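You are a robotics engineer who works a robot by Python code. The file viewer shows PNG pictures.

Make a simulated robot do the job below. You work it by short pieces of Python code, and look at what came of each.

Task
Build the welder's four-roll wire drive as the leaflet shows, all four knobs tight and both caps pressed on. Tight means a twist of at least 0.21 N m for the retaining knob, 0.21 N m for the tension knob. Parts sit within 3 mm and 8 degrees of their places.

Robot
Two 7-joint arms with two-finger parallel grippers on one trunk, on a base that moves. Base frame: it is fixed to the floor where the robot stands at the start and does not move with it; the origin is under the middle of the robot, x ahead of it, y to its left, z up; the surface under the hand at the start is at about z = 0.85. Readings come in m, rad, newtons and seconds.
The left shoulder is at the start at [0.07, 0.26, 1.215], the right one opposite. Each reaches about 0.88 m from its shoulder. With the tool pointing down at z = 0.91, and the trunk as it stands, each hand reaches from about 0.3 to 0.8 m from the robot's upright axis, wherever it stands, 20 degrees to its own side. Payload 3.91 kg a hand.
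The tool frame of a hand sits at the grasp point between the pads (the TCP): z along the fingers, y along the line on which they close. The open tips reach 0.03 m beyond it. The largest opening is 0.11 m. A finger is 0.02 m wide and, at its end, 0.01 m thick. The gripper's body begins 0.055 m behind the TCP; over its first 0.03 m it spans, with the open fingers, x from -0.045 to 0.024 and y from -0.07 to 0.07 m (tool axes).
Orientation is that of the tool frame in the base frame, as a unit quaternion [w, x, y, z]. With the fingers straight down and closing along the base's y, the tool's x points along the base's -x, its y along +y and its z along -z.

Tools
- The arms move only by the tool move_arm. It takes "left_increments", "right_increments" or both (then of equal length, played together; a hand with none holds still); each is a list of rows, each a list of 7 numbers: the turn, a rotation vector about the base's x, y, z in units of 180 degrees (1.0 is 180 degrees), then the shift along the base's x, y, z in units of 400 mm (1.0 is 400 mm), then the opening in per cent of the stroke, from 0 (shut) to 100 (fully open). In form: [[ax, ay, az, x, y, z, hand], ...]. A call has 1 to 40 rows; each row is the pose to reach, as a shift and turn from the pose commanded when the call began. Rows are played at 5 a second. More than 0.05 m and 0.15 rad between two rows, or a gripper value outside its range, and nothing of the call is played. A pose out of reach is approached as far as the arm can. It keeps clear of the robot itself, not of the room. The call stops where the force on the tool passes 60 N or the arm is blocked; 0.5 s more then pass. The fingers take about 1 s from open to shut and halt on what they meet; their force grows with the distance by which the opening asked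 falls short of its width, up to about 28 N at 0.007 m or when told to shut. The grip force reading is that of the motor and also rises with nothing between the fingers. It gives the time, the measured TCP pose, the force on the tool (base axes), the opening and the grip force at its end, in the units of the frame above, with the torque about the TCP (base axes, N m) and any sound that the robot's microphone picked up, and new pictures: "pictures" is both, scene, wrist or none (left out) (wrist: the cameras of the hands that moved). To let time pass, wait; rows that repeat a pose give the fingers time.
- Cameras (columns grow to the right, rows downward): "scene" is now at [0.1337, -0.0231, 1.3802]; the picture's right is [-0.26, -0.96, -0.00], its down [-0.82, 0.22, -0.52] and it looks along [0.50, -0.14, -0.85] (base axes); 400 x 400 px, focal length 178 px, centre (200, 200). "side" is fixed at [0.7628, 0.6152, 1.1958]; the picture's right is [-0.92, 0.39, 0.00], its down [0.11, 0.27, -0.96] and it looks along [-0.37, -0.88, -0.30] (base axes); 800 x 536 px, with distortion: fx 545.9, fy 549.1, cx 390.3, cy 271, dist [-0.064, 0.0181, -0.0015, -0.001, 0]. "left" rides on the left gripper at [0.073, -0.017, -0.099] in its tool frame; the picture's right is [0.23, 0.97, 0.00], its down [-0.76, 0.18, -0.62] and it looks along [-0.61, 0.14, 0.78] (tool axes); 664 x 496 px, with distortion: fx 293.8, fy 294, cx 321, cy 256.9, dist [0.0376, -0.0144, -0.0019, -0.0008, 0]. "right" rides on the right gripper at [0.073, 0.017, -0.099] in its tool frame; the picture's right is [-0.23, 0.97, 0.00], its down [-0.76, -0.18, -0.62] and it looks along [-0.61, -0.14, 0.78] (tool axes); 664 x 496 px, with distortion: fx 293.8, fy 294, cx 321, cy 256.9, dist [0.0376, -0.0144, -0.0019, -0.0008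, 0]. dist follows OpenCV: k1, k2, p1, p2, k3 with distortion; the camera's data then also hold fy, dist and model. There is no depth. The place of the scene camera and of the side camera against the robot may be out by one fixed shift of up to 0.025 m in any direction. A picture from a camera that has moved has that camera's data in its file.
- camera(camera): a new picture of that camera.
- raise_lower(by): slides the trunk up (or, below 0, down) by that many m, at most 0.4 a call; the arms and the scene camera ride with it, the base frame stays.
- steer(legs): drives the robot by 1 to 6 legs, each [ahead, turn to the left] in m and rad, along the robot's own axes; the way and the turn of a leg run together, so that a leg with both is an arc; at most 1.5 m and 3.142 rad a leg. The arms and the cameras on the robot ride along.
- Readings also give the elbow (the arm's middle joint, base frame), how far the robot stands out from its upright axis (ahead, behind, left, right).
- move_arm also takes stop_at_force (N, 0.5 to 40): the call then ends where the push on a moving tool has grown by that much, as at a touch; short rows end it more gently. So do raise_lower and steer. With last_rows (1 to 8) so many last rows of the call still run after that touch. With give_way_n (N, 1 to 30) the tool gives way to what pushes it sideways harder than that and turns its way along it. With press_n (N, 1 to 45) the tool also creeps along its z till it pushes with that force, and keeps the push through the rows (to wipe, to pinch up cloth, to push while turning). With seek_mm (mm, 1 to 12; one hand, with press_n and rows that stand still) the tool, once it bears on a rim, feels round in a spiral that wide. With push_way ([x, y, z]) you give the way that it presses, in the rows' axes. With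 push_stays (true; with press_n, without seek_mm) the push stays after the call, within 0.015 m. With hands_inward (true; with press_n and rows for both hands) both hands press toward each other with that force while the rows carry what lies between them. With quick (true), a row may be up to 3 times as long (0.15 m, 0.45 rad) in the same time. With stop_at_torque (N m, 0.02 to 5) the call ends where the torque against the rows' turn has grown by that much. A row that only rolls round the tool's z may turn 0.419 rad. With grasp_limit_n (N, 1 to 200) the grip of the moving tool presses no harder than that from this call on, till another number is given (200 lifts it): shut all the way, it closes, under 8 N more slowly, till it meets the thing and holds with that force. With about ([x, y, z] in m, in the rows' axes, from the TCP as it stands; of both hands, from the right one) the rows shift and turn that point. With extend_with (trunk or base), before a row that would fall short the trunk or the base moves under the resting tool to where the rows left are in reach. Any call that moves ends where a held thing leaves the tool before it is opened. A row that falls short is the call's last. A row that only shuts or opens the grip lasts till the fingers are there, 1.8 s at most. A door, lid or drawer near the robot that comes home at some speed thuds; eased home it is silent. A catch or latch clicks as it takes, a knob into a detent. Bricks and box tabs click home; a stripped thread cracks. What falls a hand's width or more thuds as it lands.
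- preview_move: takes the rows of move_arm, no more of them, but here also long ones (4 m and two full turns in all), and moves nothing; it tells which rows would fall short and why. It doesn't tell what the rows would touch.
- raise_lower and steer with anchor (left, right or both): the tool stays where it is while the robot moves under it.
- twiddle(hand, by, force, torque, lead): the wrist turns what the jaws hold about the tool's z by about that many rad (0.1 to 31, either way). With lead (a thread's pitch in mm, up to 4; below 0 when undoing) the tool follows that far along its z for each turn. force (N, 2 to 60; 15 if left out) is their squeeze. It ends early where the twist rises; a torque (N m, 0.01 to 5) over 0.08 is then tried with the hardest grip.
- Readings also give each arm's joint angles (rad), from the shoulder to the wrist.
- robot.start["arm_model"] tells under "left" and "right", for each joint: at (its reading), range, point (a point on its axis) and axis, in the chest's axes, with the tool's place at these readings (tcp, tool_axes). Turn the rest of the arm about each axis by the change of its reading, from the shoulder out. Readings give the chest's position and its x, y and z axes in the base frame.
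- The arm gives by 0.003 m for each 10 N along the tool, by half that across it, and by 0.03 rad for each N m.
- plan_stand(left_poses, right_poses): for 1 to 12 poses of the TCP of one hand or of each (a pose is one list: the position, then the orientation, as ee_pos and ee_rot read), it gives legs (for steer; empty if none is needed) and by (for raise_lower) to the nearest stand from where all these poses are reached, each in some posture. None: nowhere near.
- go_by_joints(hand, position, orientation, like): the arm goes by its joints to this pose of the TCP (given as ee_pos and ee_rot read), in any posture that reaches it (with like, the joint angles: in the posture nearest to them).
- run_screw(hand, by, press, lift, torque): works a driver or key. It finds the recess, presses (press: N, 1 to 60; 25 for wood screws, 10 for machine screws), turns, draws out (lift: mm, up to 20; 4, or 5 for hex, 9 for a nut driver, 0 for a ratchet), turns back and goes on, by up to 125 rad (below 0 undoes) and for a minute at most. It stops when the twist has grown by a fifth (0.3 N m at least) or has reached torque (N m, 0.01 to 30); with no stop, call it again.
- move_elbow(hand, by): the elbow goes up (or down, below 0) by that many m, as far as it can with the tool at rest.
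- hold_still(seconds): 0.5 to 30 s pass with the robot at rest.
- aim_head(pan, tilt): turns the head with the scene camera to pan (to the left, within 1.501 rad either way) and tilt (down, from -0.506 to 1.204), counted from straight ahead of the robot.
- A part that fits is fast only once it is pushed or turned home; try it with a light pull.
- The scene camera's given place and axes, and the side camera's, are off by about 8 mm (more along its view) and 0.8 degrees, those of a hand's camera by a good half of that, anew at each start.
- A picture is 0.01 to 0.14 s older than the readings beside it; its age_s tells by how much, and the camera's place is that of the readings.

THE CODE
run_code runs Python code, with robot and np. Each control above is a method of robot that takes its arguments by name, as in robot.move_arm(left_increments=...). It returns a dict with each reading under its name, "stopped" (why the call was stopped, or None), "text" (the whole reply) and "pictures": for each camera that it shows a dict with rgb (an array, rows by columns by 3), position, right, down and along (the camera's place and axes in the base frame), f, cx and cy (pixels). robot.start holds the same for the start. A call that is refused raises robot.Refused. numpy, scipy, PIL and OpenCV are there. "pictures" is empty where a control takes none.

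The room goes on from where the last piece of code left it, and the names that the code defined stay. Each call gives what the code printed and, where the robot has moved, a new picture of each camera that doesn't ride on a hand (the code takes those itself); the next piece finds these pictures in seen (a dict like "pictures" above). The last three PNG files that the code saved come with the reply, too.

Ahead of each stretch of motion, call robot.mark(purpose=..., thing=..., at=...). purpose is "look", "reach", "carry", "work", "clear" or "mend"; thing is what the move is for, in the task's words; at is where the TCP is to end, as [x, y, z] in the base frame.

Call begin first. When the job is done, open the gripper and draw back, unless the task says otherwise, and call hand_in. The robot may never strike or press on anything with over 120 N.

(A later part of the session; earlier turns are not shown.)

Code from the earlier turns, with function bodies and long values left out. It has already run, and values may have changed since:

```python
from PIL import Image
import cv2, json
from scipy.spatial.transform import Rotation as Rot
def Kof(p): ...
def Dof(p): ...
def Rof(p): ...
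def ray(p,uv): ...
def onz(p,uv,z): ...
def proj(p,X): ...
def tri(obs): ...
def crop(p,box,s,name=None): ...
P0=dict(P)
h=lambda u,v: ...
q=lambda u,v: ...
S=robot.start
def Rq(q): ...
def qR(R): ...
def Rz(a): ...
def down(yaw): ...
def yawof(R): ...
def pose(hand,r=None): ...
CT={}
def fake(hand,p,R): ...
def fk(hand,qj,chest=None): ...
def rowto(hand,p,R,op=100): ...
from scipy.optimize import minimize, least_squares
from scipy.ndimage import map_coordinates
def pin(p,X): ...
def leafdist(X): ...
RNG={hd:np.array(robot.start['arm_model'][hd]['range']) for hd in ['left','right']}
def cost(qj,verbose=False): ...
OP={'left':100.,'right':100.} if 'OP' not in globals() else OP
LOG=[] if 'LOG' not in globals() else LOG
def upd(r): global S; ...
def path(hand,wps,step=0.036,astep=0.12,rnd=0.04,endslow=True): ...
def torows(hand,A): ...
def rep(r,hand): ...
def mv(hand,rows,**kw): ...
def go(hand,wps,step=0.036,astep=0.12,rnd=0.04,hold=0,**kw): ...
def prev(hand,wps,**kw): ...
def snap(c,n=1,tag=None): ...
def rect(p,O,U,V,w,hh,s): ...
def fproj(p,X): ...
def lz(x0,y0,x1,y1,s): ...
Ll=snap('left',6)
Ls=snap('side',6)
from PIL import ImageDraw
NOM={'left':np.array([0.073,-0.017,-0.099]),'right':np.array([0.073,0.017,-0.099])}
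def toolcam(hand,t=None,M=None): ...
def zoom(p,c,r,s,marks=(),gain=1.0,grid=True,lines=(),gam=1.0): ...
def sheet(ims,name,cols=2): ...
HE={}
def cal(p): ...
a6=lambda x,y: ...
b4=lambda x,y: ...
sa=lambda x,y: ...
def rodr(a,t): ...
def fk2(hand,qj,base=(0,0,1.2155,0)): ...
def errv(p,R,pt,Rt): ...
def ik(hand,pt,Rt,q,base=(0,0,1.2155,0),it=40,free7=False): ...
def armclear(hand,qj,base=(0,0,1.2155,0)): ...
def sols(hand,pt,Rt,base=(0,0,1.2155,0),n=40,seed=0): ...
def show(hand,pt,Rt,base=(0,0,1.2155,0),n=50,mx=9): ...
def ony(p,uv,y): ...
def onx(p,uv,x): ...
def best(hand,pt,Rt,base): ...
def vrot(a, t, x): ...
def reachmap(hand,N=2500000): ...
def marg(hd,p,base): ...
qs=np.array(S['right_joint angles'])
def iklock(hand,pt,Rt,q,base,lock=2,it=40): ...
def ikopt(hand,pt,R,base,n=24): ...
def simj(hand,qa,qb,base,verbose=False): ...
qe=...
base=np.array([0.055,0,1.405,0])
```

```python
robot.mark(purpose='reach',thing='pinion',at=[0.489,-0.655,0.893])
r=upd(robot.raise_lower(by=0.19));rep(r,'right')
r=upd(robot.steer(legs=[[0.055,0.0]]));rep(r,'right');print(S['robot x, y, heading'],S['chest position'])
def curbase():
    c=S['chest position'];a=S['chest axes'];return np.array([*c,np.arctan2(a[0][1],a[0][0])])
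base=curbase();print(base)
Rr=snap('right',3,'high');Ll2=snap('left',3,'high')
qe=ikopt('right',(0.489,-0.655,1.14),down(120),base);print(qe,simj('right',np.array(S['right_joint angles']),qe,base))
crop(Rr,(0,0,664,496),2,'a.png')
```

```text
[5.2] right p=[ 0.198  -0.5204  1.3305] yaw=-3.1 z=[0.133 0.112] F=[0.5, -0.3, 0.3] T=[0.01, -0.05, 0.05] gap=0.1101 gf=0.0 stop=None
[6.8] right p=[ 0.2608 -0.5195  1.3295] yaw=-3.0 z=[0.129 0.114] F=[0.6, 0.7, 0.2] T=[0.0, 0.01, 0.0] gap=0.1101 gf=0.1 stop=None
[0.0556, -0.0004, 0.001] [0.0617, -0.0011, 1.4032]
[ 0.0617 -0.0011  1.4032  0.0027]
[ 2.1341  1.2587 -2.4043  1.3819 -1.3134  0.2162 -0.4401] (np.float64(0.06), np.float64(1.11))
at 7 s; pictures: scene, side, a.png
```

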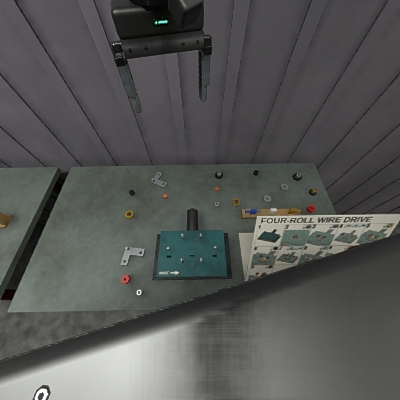

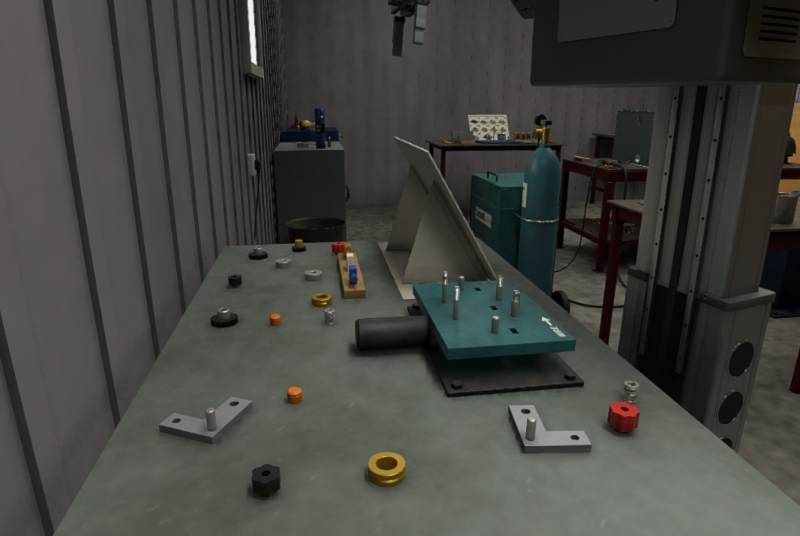

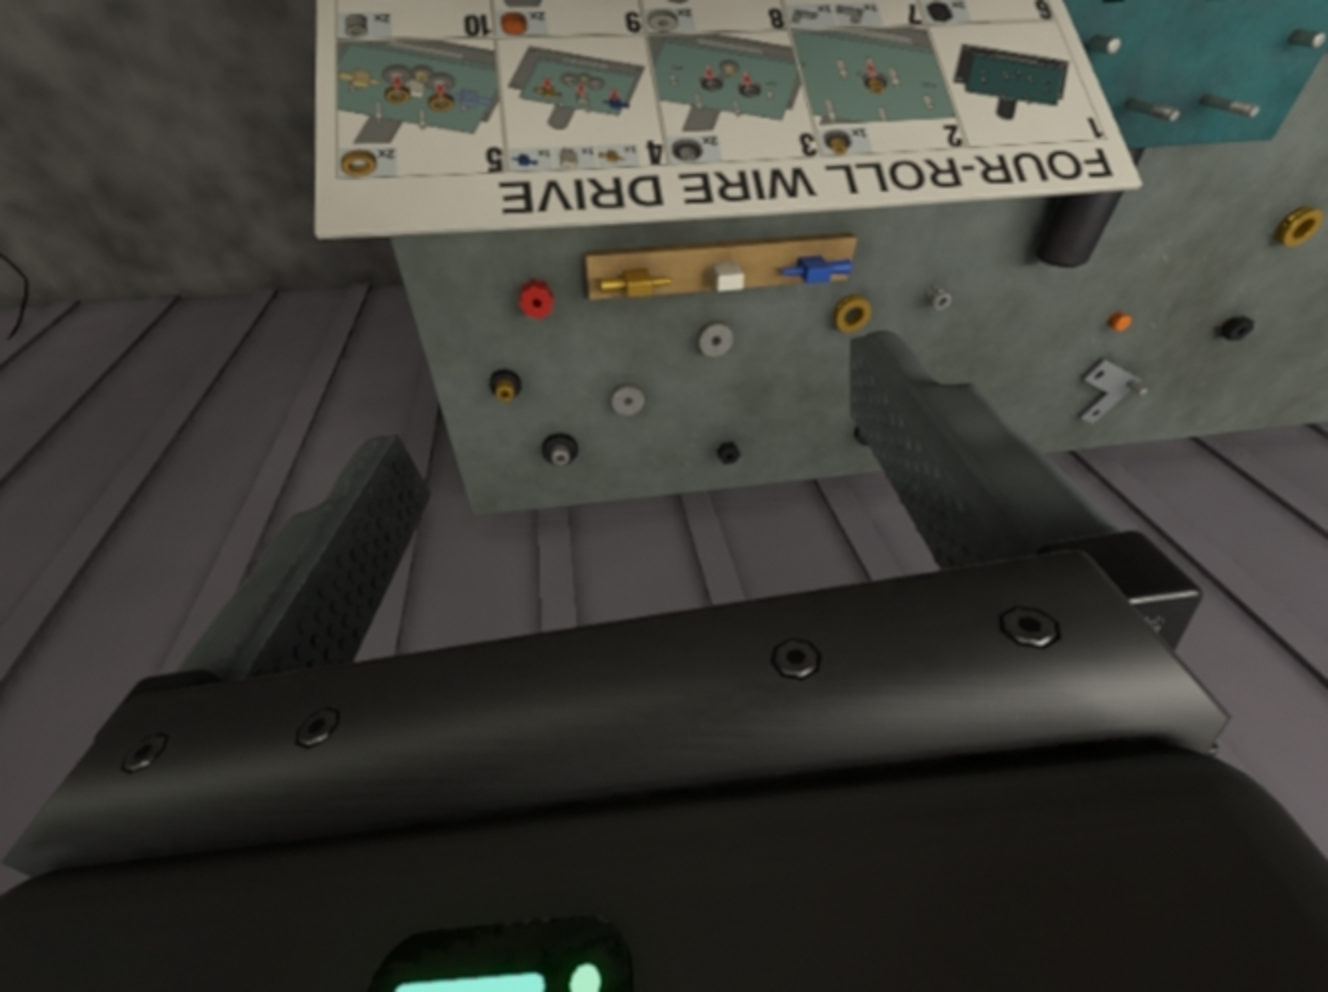

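```python
print(S['chest axes'])
print('leaflet corners',tri([(cal(Rr),h(318,238)),(Ls,(394,137))]),tri([(cal(Rr),h(1141,186)),(Ls,(428,153))]))
r=upd(robot.go_by_joints(hand='right',position=[0.489,-0.655,1.14],orientation=[float(x) for x in qR(down(120))],like=[float(x) for x in qe]));rep(r,'right')
print(S['right_joint angles'],S['right_elbow'],S['chest position'],S['chest axes'])
A1=snap('right',4,'pinion high')
crop(A1,(0,0,664,496),2,'a.png')
print(fproj(cal(A1),[0.489,-0.655,0.875]))
zoom(A1,fproj(cal(A1),[0.489,-0.655,0.87])[0],30,14).save('b.png')
```

```text
[[1.0, 0.0027, -0.004], [-0.0027, 1.0, 0.0004], [0.004, -0.0004, 1.0]]
leaflet corners (array([ 0.2408, -0.6288,  1.1172]), [array([-1.1, -9.4]), array([-2.9, -1.2])]) (array([ 0.3492, -0.2288,  1.1139]), [array([ 5. , -8.3]), array([-4.5, -0.5])])
[10.9] right p=[ 0.4892 -0.6553  1.139 ] yaw=120.1 z=[0. 0.] F=[0.1, 0.7, -0.4] T=[0.05, 0.03, -0.01] gap=0.1101 gf=0.0 stop=None
[2.047, 1.26, -2.288, 1.346, -1.346, 0.195, -0.466] [0.2601, -0.6132, 1.4512] [0.0562, -0.0001, 1.4058] [[1.0, 0.0022, -0.0001], [-0.0022, 1.0, 0.0003], [0.0001, -0.0003, 1.0]]
[[315.8953 103.3719]]
at 11 s; pictures: scene, side, a.png, b.png
```

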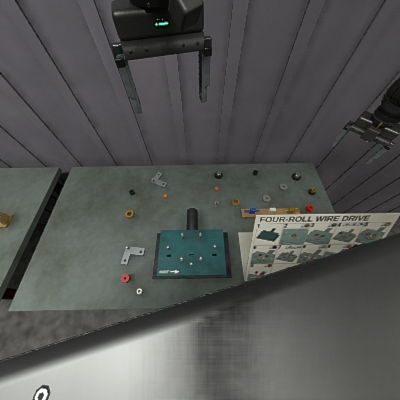

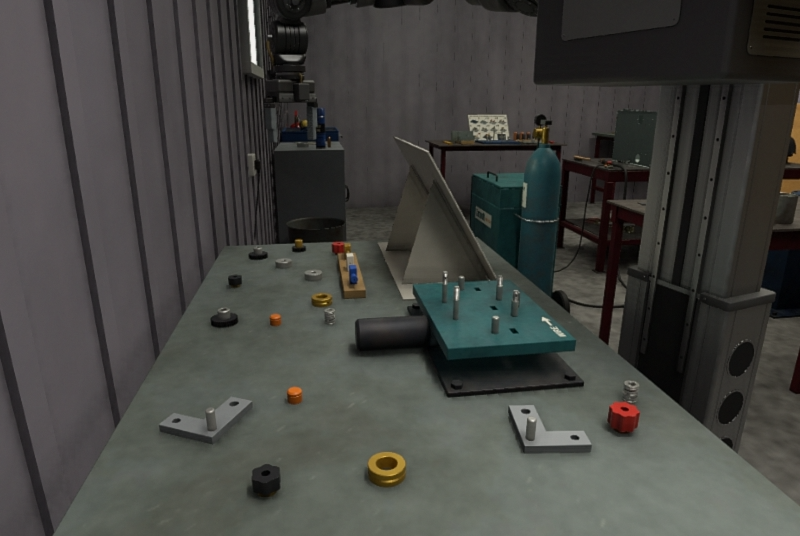

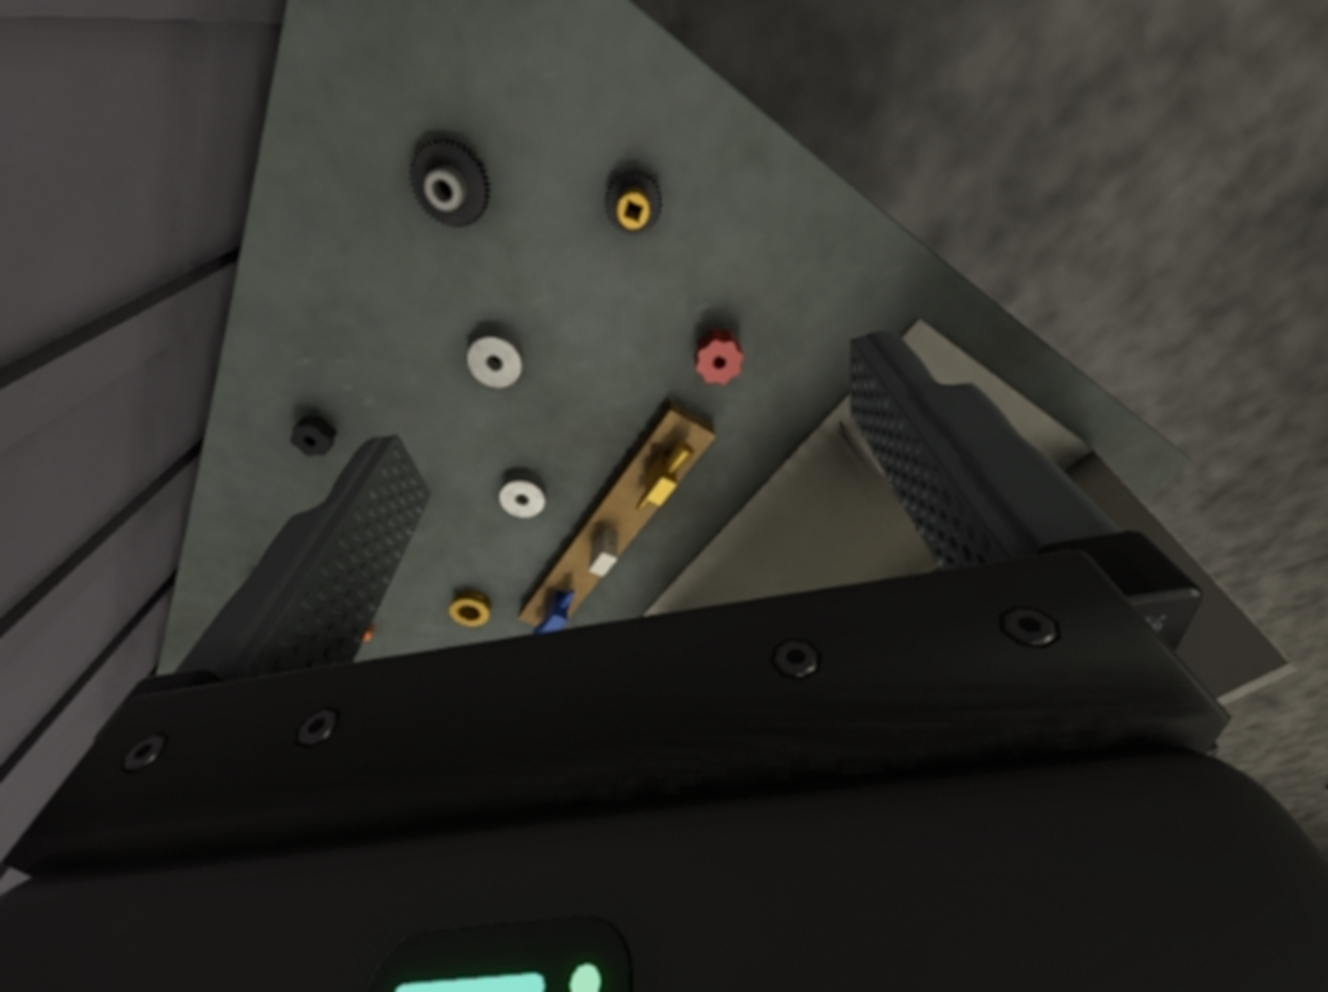

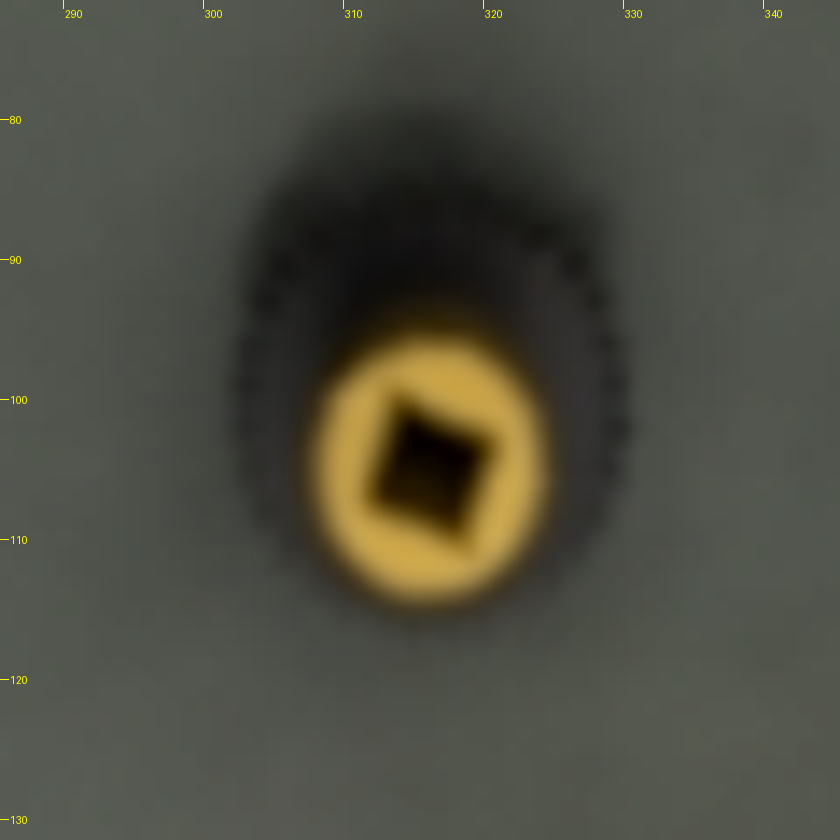

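```python
for p in LOG:
    if p['cam'] in HE:
        d=p['position']-p['tp']-p['tR'].apply(NOM[p['cam']])
        print(p['i'],p['cam'],p['tag'] if 'tag' in p else '',d*1000,p['tR'].inv().apply(d)*1000,(Rot.from_matrix(Rof(p)@(p['tR'].as_matrix()@CT[p['cam']][1]).T).as_rotvec()*1000).round(1))
def sample(p,X,ch=None):
    uv=fproj(p,X.reshape(-1,3));im=p['rgb'].astype(np.float32)
    out=np.stack([map_coordinates(im[...,k],[uv[:,1],uv[:,0]],order=3,mode='nearest') for k in range(3)],-1)
    return out.reshape(X.shape[:-1]+(3,))
def top(p,c,z,half=0.02,s=20000,gain=1.0,circles=(),pts=(),polys=(),yaw=0,gam=1.0):
    """view on plane z, base +x up, +y left (turned by yaw)"""
    n=int(2*half*s);g=(np.arange(n)+0.5)/s-half;ex=Rz(yaw).apply([1,0,0]);ey=Rz(yaw).apply([0,1,0]);c=np.array([c[0],c[1],z])
    X=c-g[:,None,None]*ex-g[None,:,None]*ey
    uv=fproj(p,X.reshape(-1,3)).astype(np.float32).reshape(n,n,2)
    im=cv2.remap(p['rgb'].astype(np.float32),uv[...,0],uv[...,1],cv2.INTER_CUBIC)
    I=Image.fromarray(np.clip(255*(np.clip(im,0,255)/255*gain)**gam,0,255).astype(np.uint8));d=ImageDraw.Draw(I)
    def T(x):
        x=np.array(x,float)
        if len(x)==3 and abs(x[2]-z)>1e-9:
            o=p['position'];x=o+(x-o)*(z-o[2])/(x[2]-o[2])
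        e=np.array([x[0],x[1],z])-c;return ((half-e@ey)*s,(half-e@ex)*s)
    st=0.005 if half<0.04 else 0.01
    for k in np.arange(-int(half/st),int(half/st)+1):
        a=(half-k*st)*s;d.line([a,0,a,8],fill='yellow');d.text((a+2,8),f'{k*st*1000:.0f}',fill='yellow');d.line([0,a,8,a],fill='yellow');d.text((10,a-5),f'{k*st*1000:.0f}',fill='yellow')
    th=np.linspace(0,2*np.pi,60)
    for cc,r_ in circles:
        zz=cc[2] if len(cc)>2 else z
        for t in th: X_,Y_=T((cc[0]+r_*np.cos(t),cc[1]+r_*np.sin(t),zz));d.ellipse([X_-1,Y_-1,X_+1,Y_+1],fill=(0,255,255))
    for x in pts: X_,Y_=T(x);d.line([X_-5,Y_,X_+5,Y_],fill='red');d.line([X_,Y_-5,X_,Y_+5],fill='red')
    for L in polys: d.line([T(x) for x in L],fill=(255,0,255))
    return I
def fitcirc(p,c,r,z,win=0.0015,arc=None,pol=0,fixr=False,w=(0.3,0.5,0.2),it=3):
    """circle on plane z from radial edges; pol=+1 inside brighter, -1 inside darker, 0 colour edge"""
    c=np.array(c[:2],float);th=np.radians(np.arange(0,360,5.) if arc is None else np.concatenate([np.arange(a,b,4.) for a,b in arc]))
    dirs=np.c_[np.cos(th),np.sin(th)]
    for k in range(it):
        rr=r+np.linspace(-win,win,41);XY=c+rr[None,:,None]*dirs[:,None,:]
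        v_=sample(p,np.concatenate([XY,np.full(XY.shape[:2]+(1,),z)],-1));g=np.gradient(v_,axis=1)
        g=np.linalg.norm(g,axis=2) if pol==0 else -pol*(g@np.array(w))
        j=np.clip(g.argmax(1),1,39);ii=np.arange(len(j));a,b,cc=g[ii,j-1],g[ii,j],g[ii,j+1]
        off=np.clip(0.5*(a-cc)/np.minimum(a-2*b+cc,-1e-9),-1,1);re=rr[j]+off*(rr[1]-rr[0]);E=c+re[:,None]*dirs
        wt=np.clip(b/np.median(b),0,1.2)*((j>1)&(j<39)|(k==0))
        f=lambda x:wt*(np.linalg.norm(E-x[:2],axis=1)-(r if fixr else x[2]))*1e4
        s_=least_squares(f,np.r_[c,r],loss='cauchy',f_scale=1.2,x_scale=1e-3);c=s_.x[:2]
        if not fixr:r=s_.x[2]
        win=max(win*0.7,0.0008)
    return np.r_[c,z],r,np.median(np.abs(s_.fun))*0.1
c1=cal(A1)
X=onz(c1,(316.2,104.8),0.875);print(X)
print(fitcirc(c1,X,0.008,0.875,pol=1))
sheet([top(c1,X,0.875,gain=1.2),top(cal(P0['right']),X,0.875,gain=1.5)],'a.png')
```

```text
0 left  [ 0.8339 -2.546   0.1   ] [-0.8389 -2.5444 -0.1   ] [ 0. -0.  0.]
1 right  [-1.6663 -1.0559  0.2663] [ 1.6685 -1.0521 -0.2685] [ 0. -0. -0.]
2 right leaflet [-0.7847 -2.0492  0.7993] [ 0.5504 -1.9736 -1.1207] [0.2 1.6 2.8]
3 left None [ 0.9339 -2.446   0.1   ] [-0.9387 -2.4442 -0.1   ] [0.  0.5 0. ]
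6 right high [-1.006   1.6278  1.6575] [ 0.8902  1.7698 -1.5762] [-1.2  2.2  4.1]
7 left high [-1.9652 -0.9089  0.8089] [ 1.972  -0.9011 -0.8011] [ 1.5  3.1 -3. ]
8 right pinion high [-2.2     0.8826  1.9   ] [-1.8668  1.4608 -1.9   ] [-1.5 -0.9  2.4]
[ 0.4883 -0.6538  0.875 ]
(array([ 0.4882, -0.6534,  0.875 ]), np.float64(0.008849811741853546), np.float64(0.09373001580401936))
at 11 s; pictures: a.png
```

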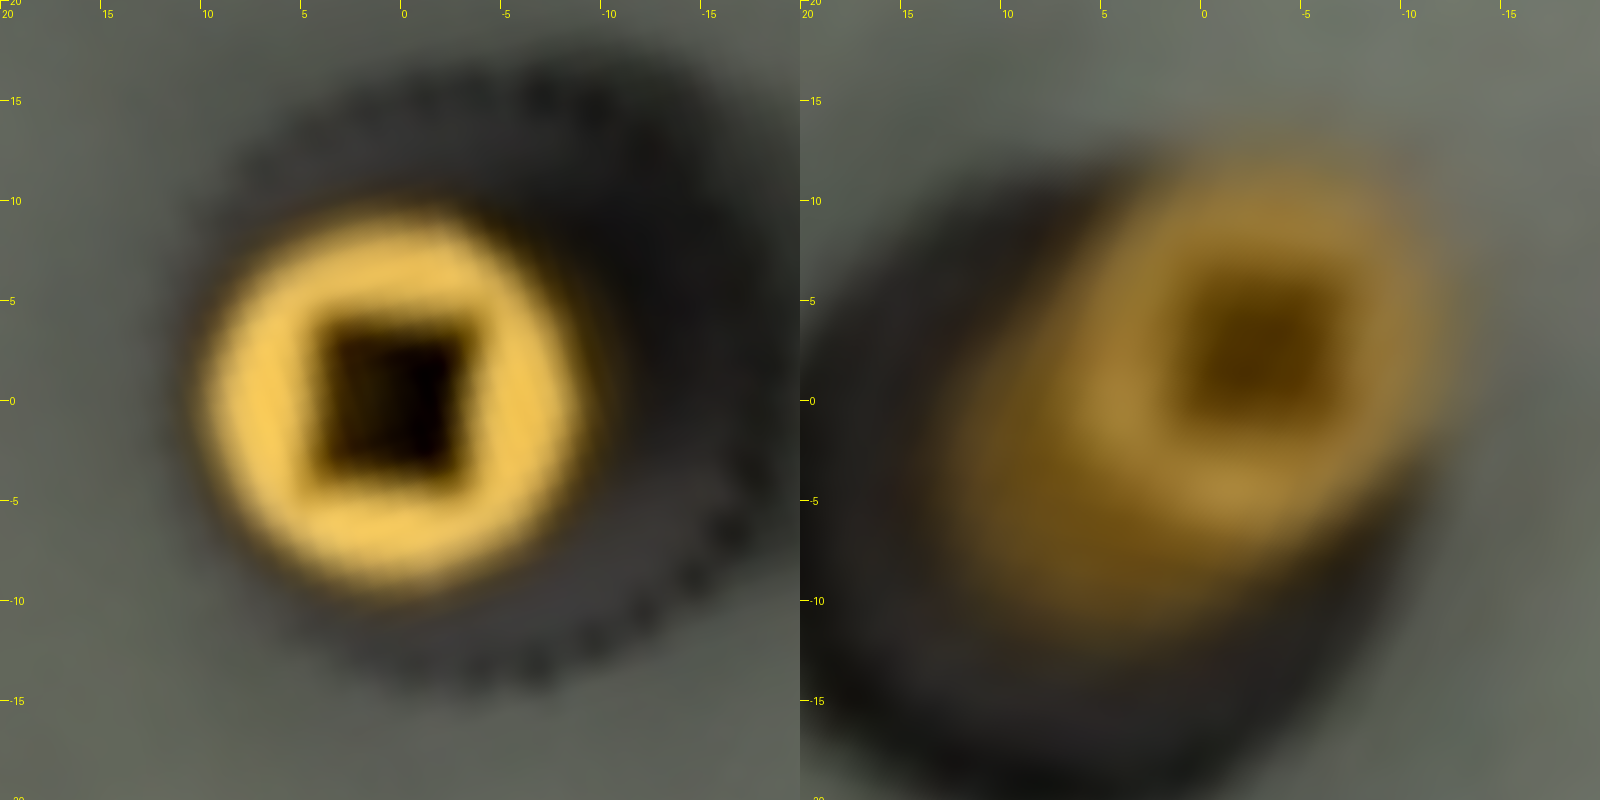

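```python
def resamp(A,N):
    A=np.r_[np.zeros((0,7)),A];n=len(A)
    return A if n==N else np.r_[A,np.repeat(A[-1:],N-n,0)]
def both(wl,wr,preview=False,kl={},kr={},**kw):
    Al=path('left',wl,**kl);Ar=path('right',wr,**kr);N=max(len(Al),len(Ar))
    rl=[[float(x) for x in r_] for r_ in torows('left',resamp(Al,N))];rr=[[float(x) for x in r_] for r_ in torows('right',resamp(Ar,N))]
    if preview:
        t=robot.preview_move(left_increments=rl,right_increments=rr)['text'];print(len(Al),len(Ar),t);return t
    r=upd(robot.move_arm(left_increments=rl,right_increments=rr,**kw));OP['left']=rl[-1][6];OP['right']=rr[-1][6];rep(r,'left');rep(r,'right');return r
wl=[((0.53,0.12,1.33),down(85),80),((0.58,0.24,1.2),down(165),55)]
wr=[((0.4885,-0.654,0.95),down(180),40)]
t=both(wl,wr,preview=True,kl=dict(astep=0.14,rnd=0.08),kr=dict(astep=0.07,step=0.02))
if 'every row is in reach' in t and 'short' not in t:
    robot.mark(purpose='reach',thing='pinion',at=[0.4885,-0.654,0.893])
    both(wl,wr,kl=dict(astep=0.14,rnd=0.08),kr=dict(astep=0.07,step=0.02))
    print(S['right_joint angles'],S['left_joint angles'],S['chest position'],armclear('right',S['right_joint angles'],curbase()))
    A2=snap('right',4,'pinion hover');B1=snap('left',3,'park')
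    crop(A2,(0,0,664,496),2,'a.png');crop(B1,(0,0,664,496),2,'b.png')
    sheet([top(cal(A2),X,0.875,gain=1.2),top(c1,X,0.875,gain=1.2)],'c.png')
```

```text
23 17 every row is in reach
[16.2] left p=[0.5804 0.2399 1.1999] yaw=165.4 z=[-0.002 -0.002] F=[0.4, -0.4, -0.4] T=[0.01, -0.03, -0.01] gap=0.055 gf=0.1 stop=None
    left joints allow a turn about the tool's z of : [2.443, -3.491]
    right joints allow a turn about the tool's z of : [4.712, -1.571]
[16.2] right p=[ 0.4873 -0.6538  0.9511] yaw=179.8 z=[0. 0.] F=[-0.6, 0.7, -0.9] T=[0.0, 0.01, 0.03] gap=0.0401 gf=0.1 stop=None
    left joints allow a turn about the tool's z of : [2.443, -3.491]
    right joints allow a turn about the tool's z of : [4.712, -1.571]
[1.429, 1.138, -2.19, 1.152, -0.848, 0.225, -1.449] [2.075, 0.48, -2.201, 1.836, -1.091, 0.335, -0.534] [0.0568, -0.0005, 1.4019] 0.22665061873505438
at 16 s; pictures: scene, side, a.png, b.png, c.png
```

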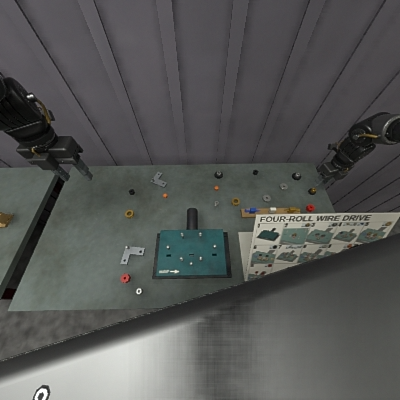

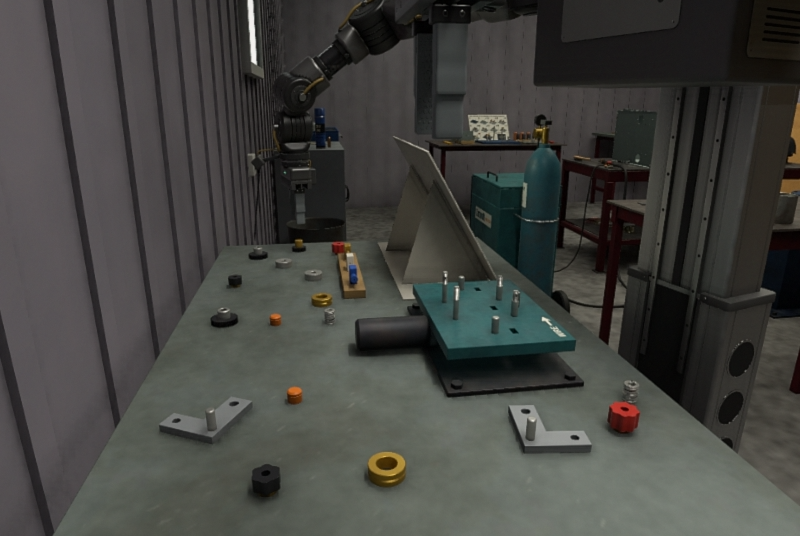

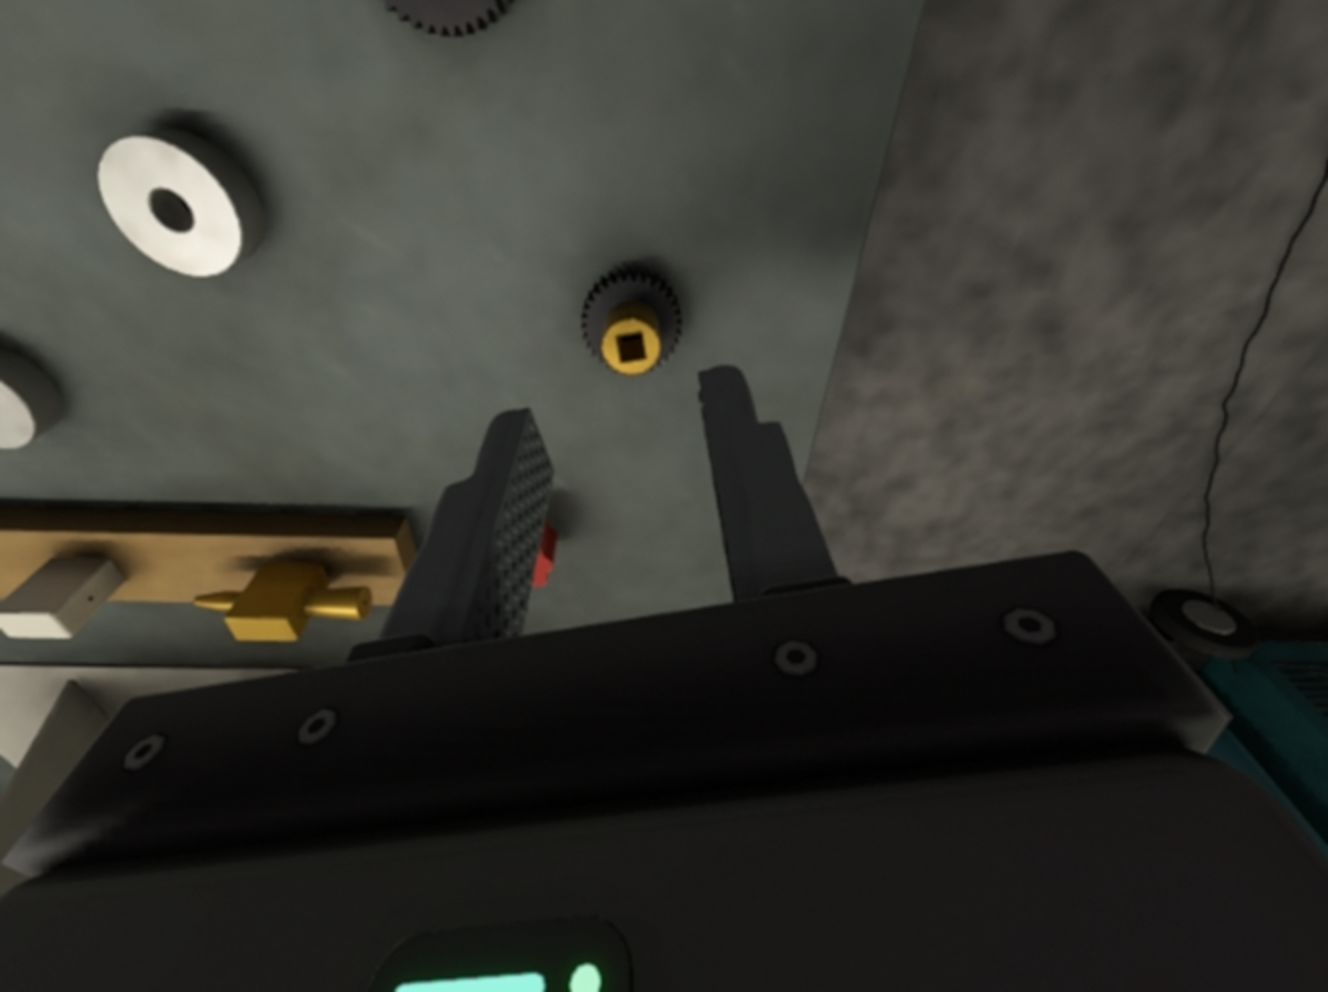

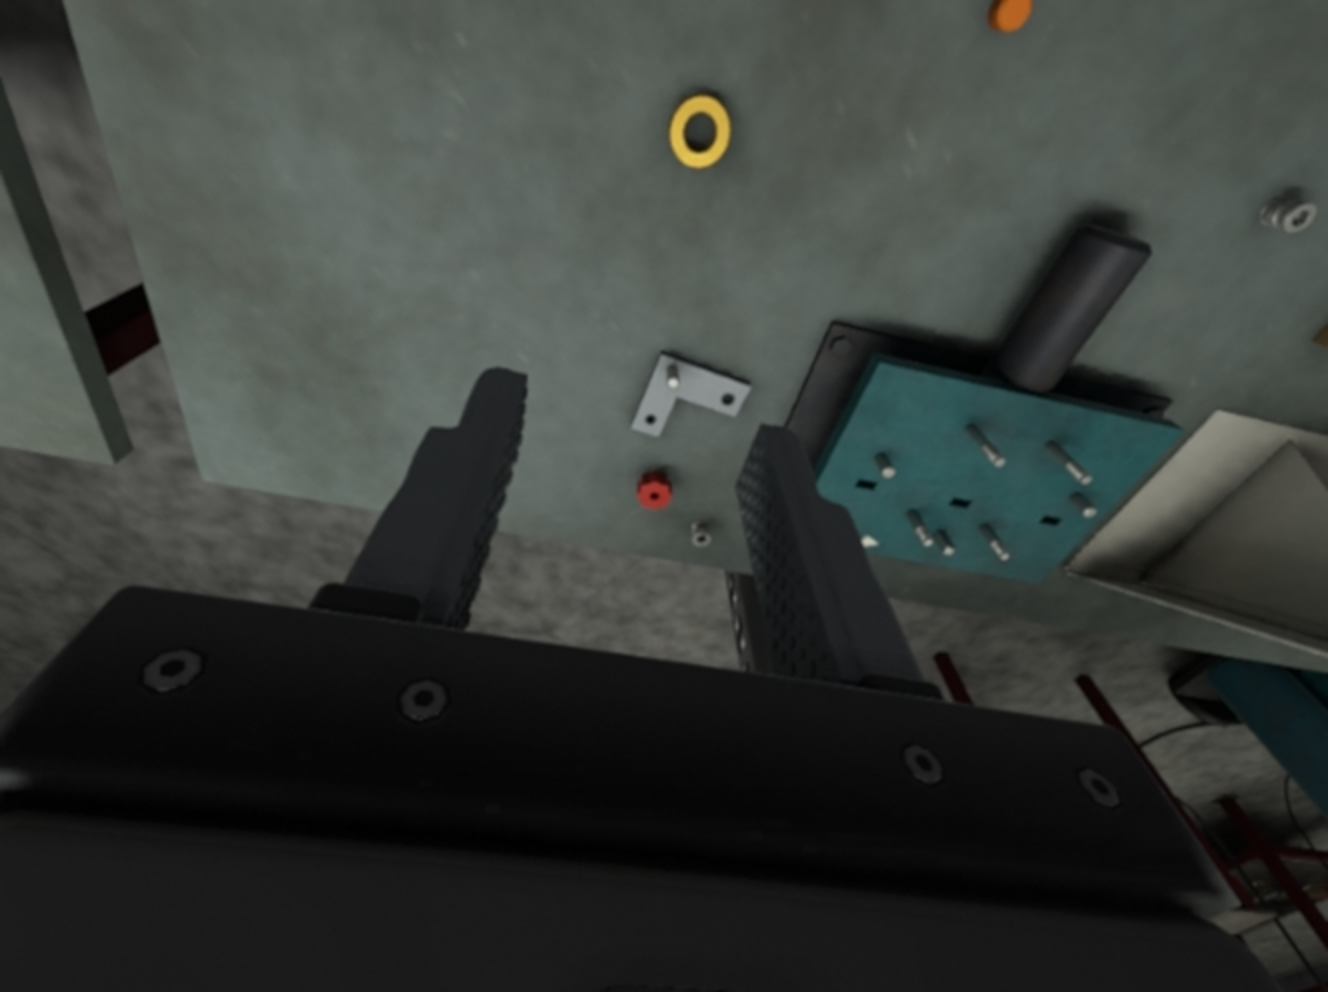

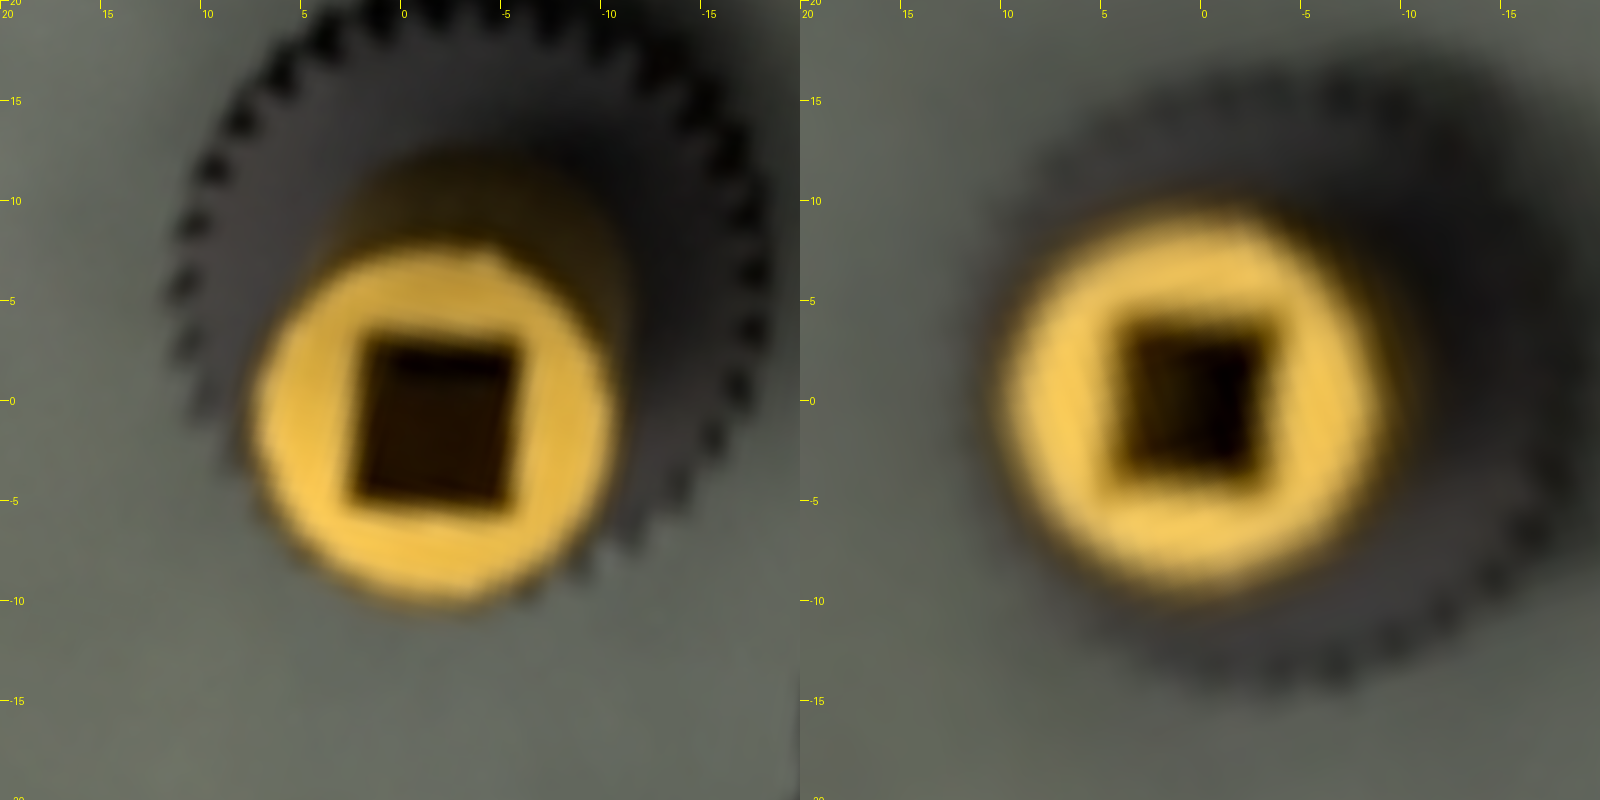

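```python
LM={}
def lm(n,X,r=None,pol=0): LM[n]=dict(X=np.array(X,float),r=r,pol=pol)
c2=cal(A2);cB=cal(B1)
lm('pinion',(0.4878,-0.6545,0.875),0.009,1)
lm('proll1',onz(c1,h(521,499),0.861),0.0155,1)
lm('proll2',onz(c1,h(494,362),0.861),0.0155,1)
lm('carrier1',onz(c1,h(442,189),0.868),0.0095,1)
lm('redR',onz(c1,h(719,362),0.872),0.004,-1)
lm('rollR',onz(c1,h(469,612),0.862),0.009,-1)
lm('rollL',onz(cB,h(700,131),0.862),0.0155,1)
lm('cap1',onz(cB,h(1013,12),0.862),0.008,1)
lm('redL',onz(cB,h(654,496),0.872),0.004,-1)
lm('armNp',onz(cB,h(728,399),0.858),0.0045,-1)
lm('armNs',onz(cB,h(650,419),0.858),0.004,-1)
lm('springR',onz(cB,h(1299,217),0.87),0.004,-1)
lm('armFp',(0.7305,0.025,0.858),0.0045,-1)
lm('armFs',(0.795,0.039,0.858),0.004,-1)
lm('studR',(0.4009,-0.0717,0.955),0.0032,1);lm('studL',(0.418,-0.007,0.955),0.0032,1);lm('pivL',(0.3931,0.0528,0.93),0.0038,1)
OBS={}
def blob(p,X,r,pol):
    """coarse centre by matched filter on plane"""
    s=4000;half=r+0.009;n=int(2*half*s);g=(np.arange(n)+0.5)/s-half
    XX=np.stack([X[0]+g[:,None]+0*g[None,:],X[1]+g[None,:]+0*g[:,None],np.full((n,n),X[2])],-1)
    uv=fproj(p,XX.reshape(-1,3)).astype(np.float32).reshape(n,n,2)
    im=cv2.remap(p['rgb'].astype(np.float32)@np.array([0.5,0.4,0.1],np.float32),uv[...,0],uv[...,1],cv2.INTER_CUBIC)
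    k=int((r+0.002)*s);yy,xx=np.mgrid[-k:k+1,-k:k+1];d=np.hypot(xx,yy)/s
    inn=((d<r)&(d>r-0.002))*1.;out=((d>=r)&(d<r+0.002))*1.;K=pol*(inn/inn.sum()-out/out.sum())
    R_=cv2.matchTemplate(im,K.astype(np.float32),cv2.TM_CCORR);i,j=np.unravel_index(R_.argmax(),R_.shape)
    return np.array([X[0]+g[i+k],X[1]+g[j+k],X[2]])
def meas(p,names,show=True,sig=0.3,coarse=True,**kw):
    c=cal(p);ims=[]
    for n in names:
        L=LM[n];X0=blob(c,L['X'],L['r'],L['pol']) if coarse else L['X']
        dist=np.linalg.norm(X0-c['position'])
        C,r_,e=fitcirc(c,X0,L['r'],X0[2],win=max(0.0012,dist/294*1.5),pol=L['pol'],w=(0.5,0.4,0.1),**kw)
        OBS[(p['i'],n)]=(fproj(c,C)[0],sig)
        if show:
            hf=L['r']*1.3+0.003;I=top(c,C,C[2],half=hf,s=130/hf,circles=[(C,r_)],gain=1.3);ImageDraw.Draw(I).text((30,235),f"{p['i']} {n} r={r_*1000:.2f} d={np.round((C-L['X'])[:2]*1000,1)}",fill='white');ims.append(I)
    return ims
ims=[]
ims+=meas(LOG[1],['pinion','proll1','proll2','carrier1','redR','cap1','springR','armFp'])
ims+=meas(Rr,['pinion','proll1','proll2','redR','rollR'])
ims+=meas(A1,['pinion','proll1','proll2','carrier1','redR','rollR'])
ims+=meas(A2,['pinion','proll2'])
ims+=meas(Ll,['proll1','rollR','springR','cap1','redL','armNp','armNs','armFp','studR','studL','pivL'])
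ims+=meas(B1,['rollL','redL','armNp','armNs','springR'])
sheet(ims,'a.png',7)
crop(Ll2,(0,0,664,496),2,'b.png')
```

```text
at 16 s; pictures: a.png, b.png
```

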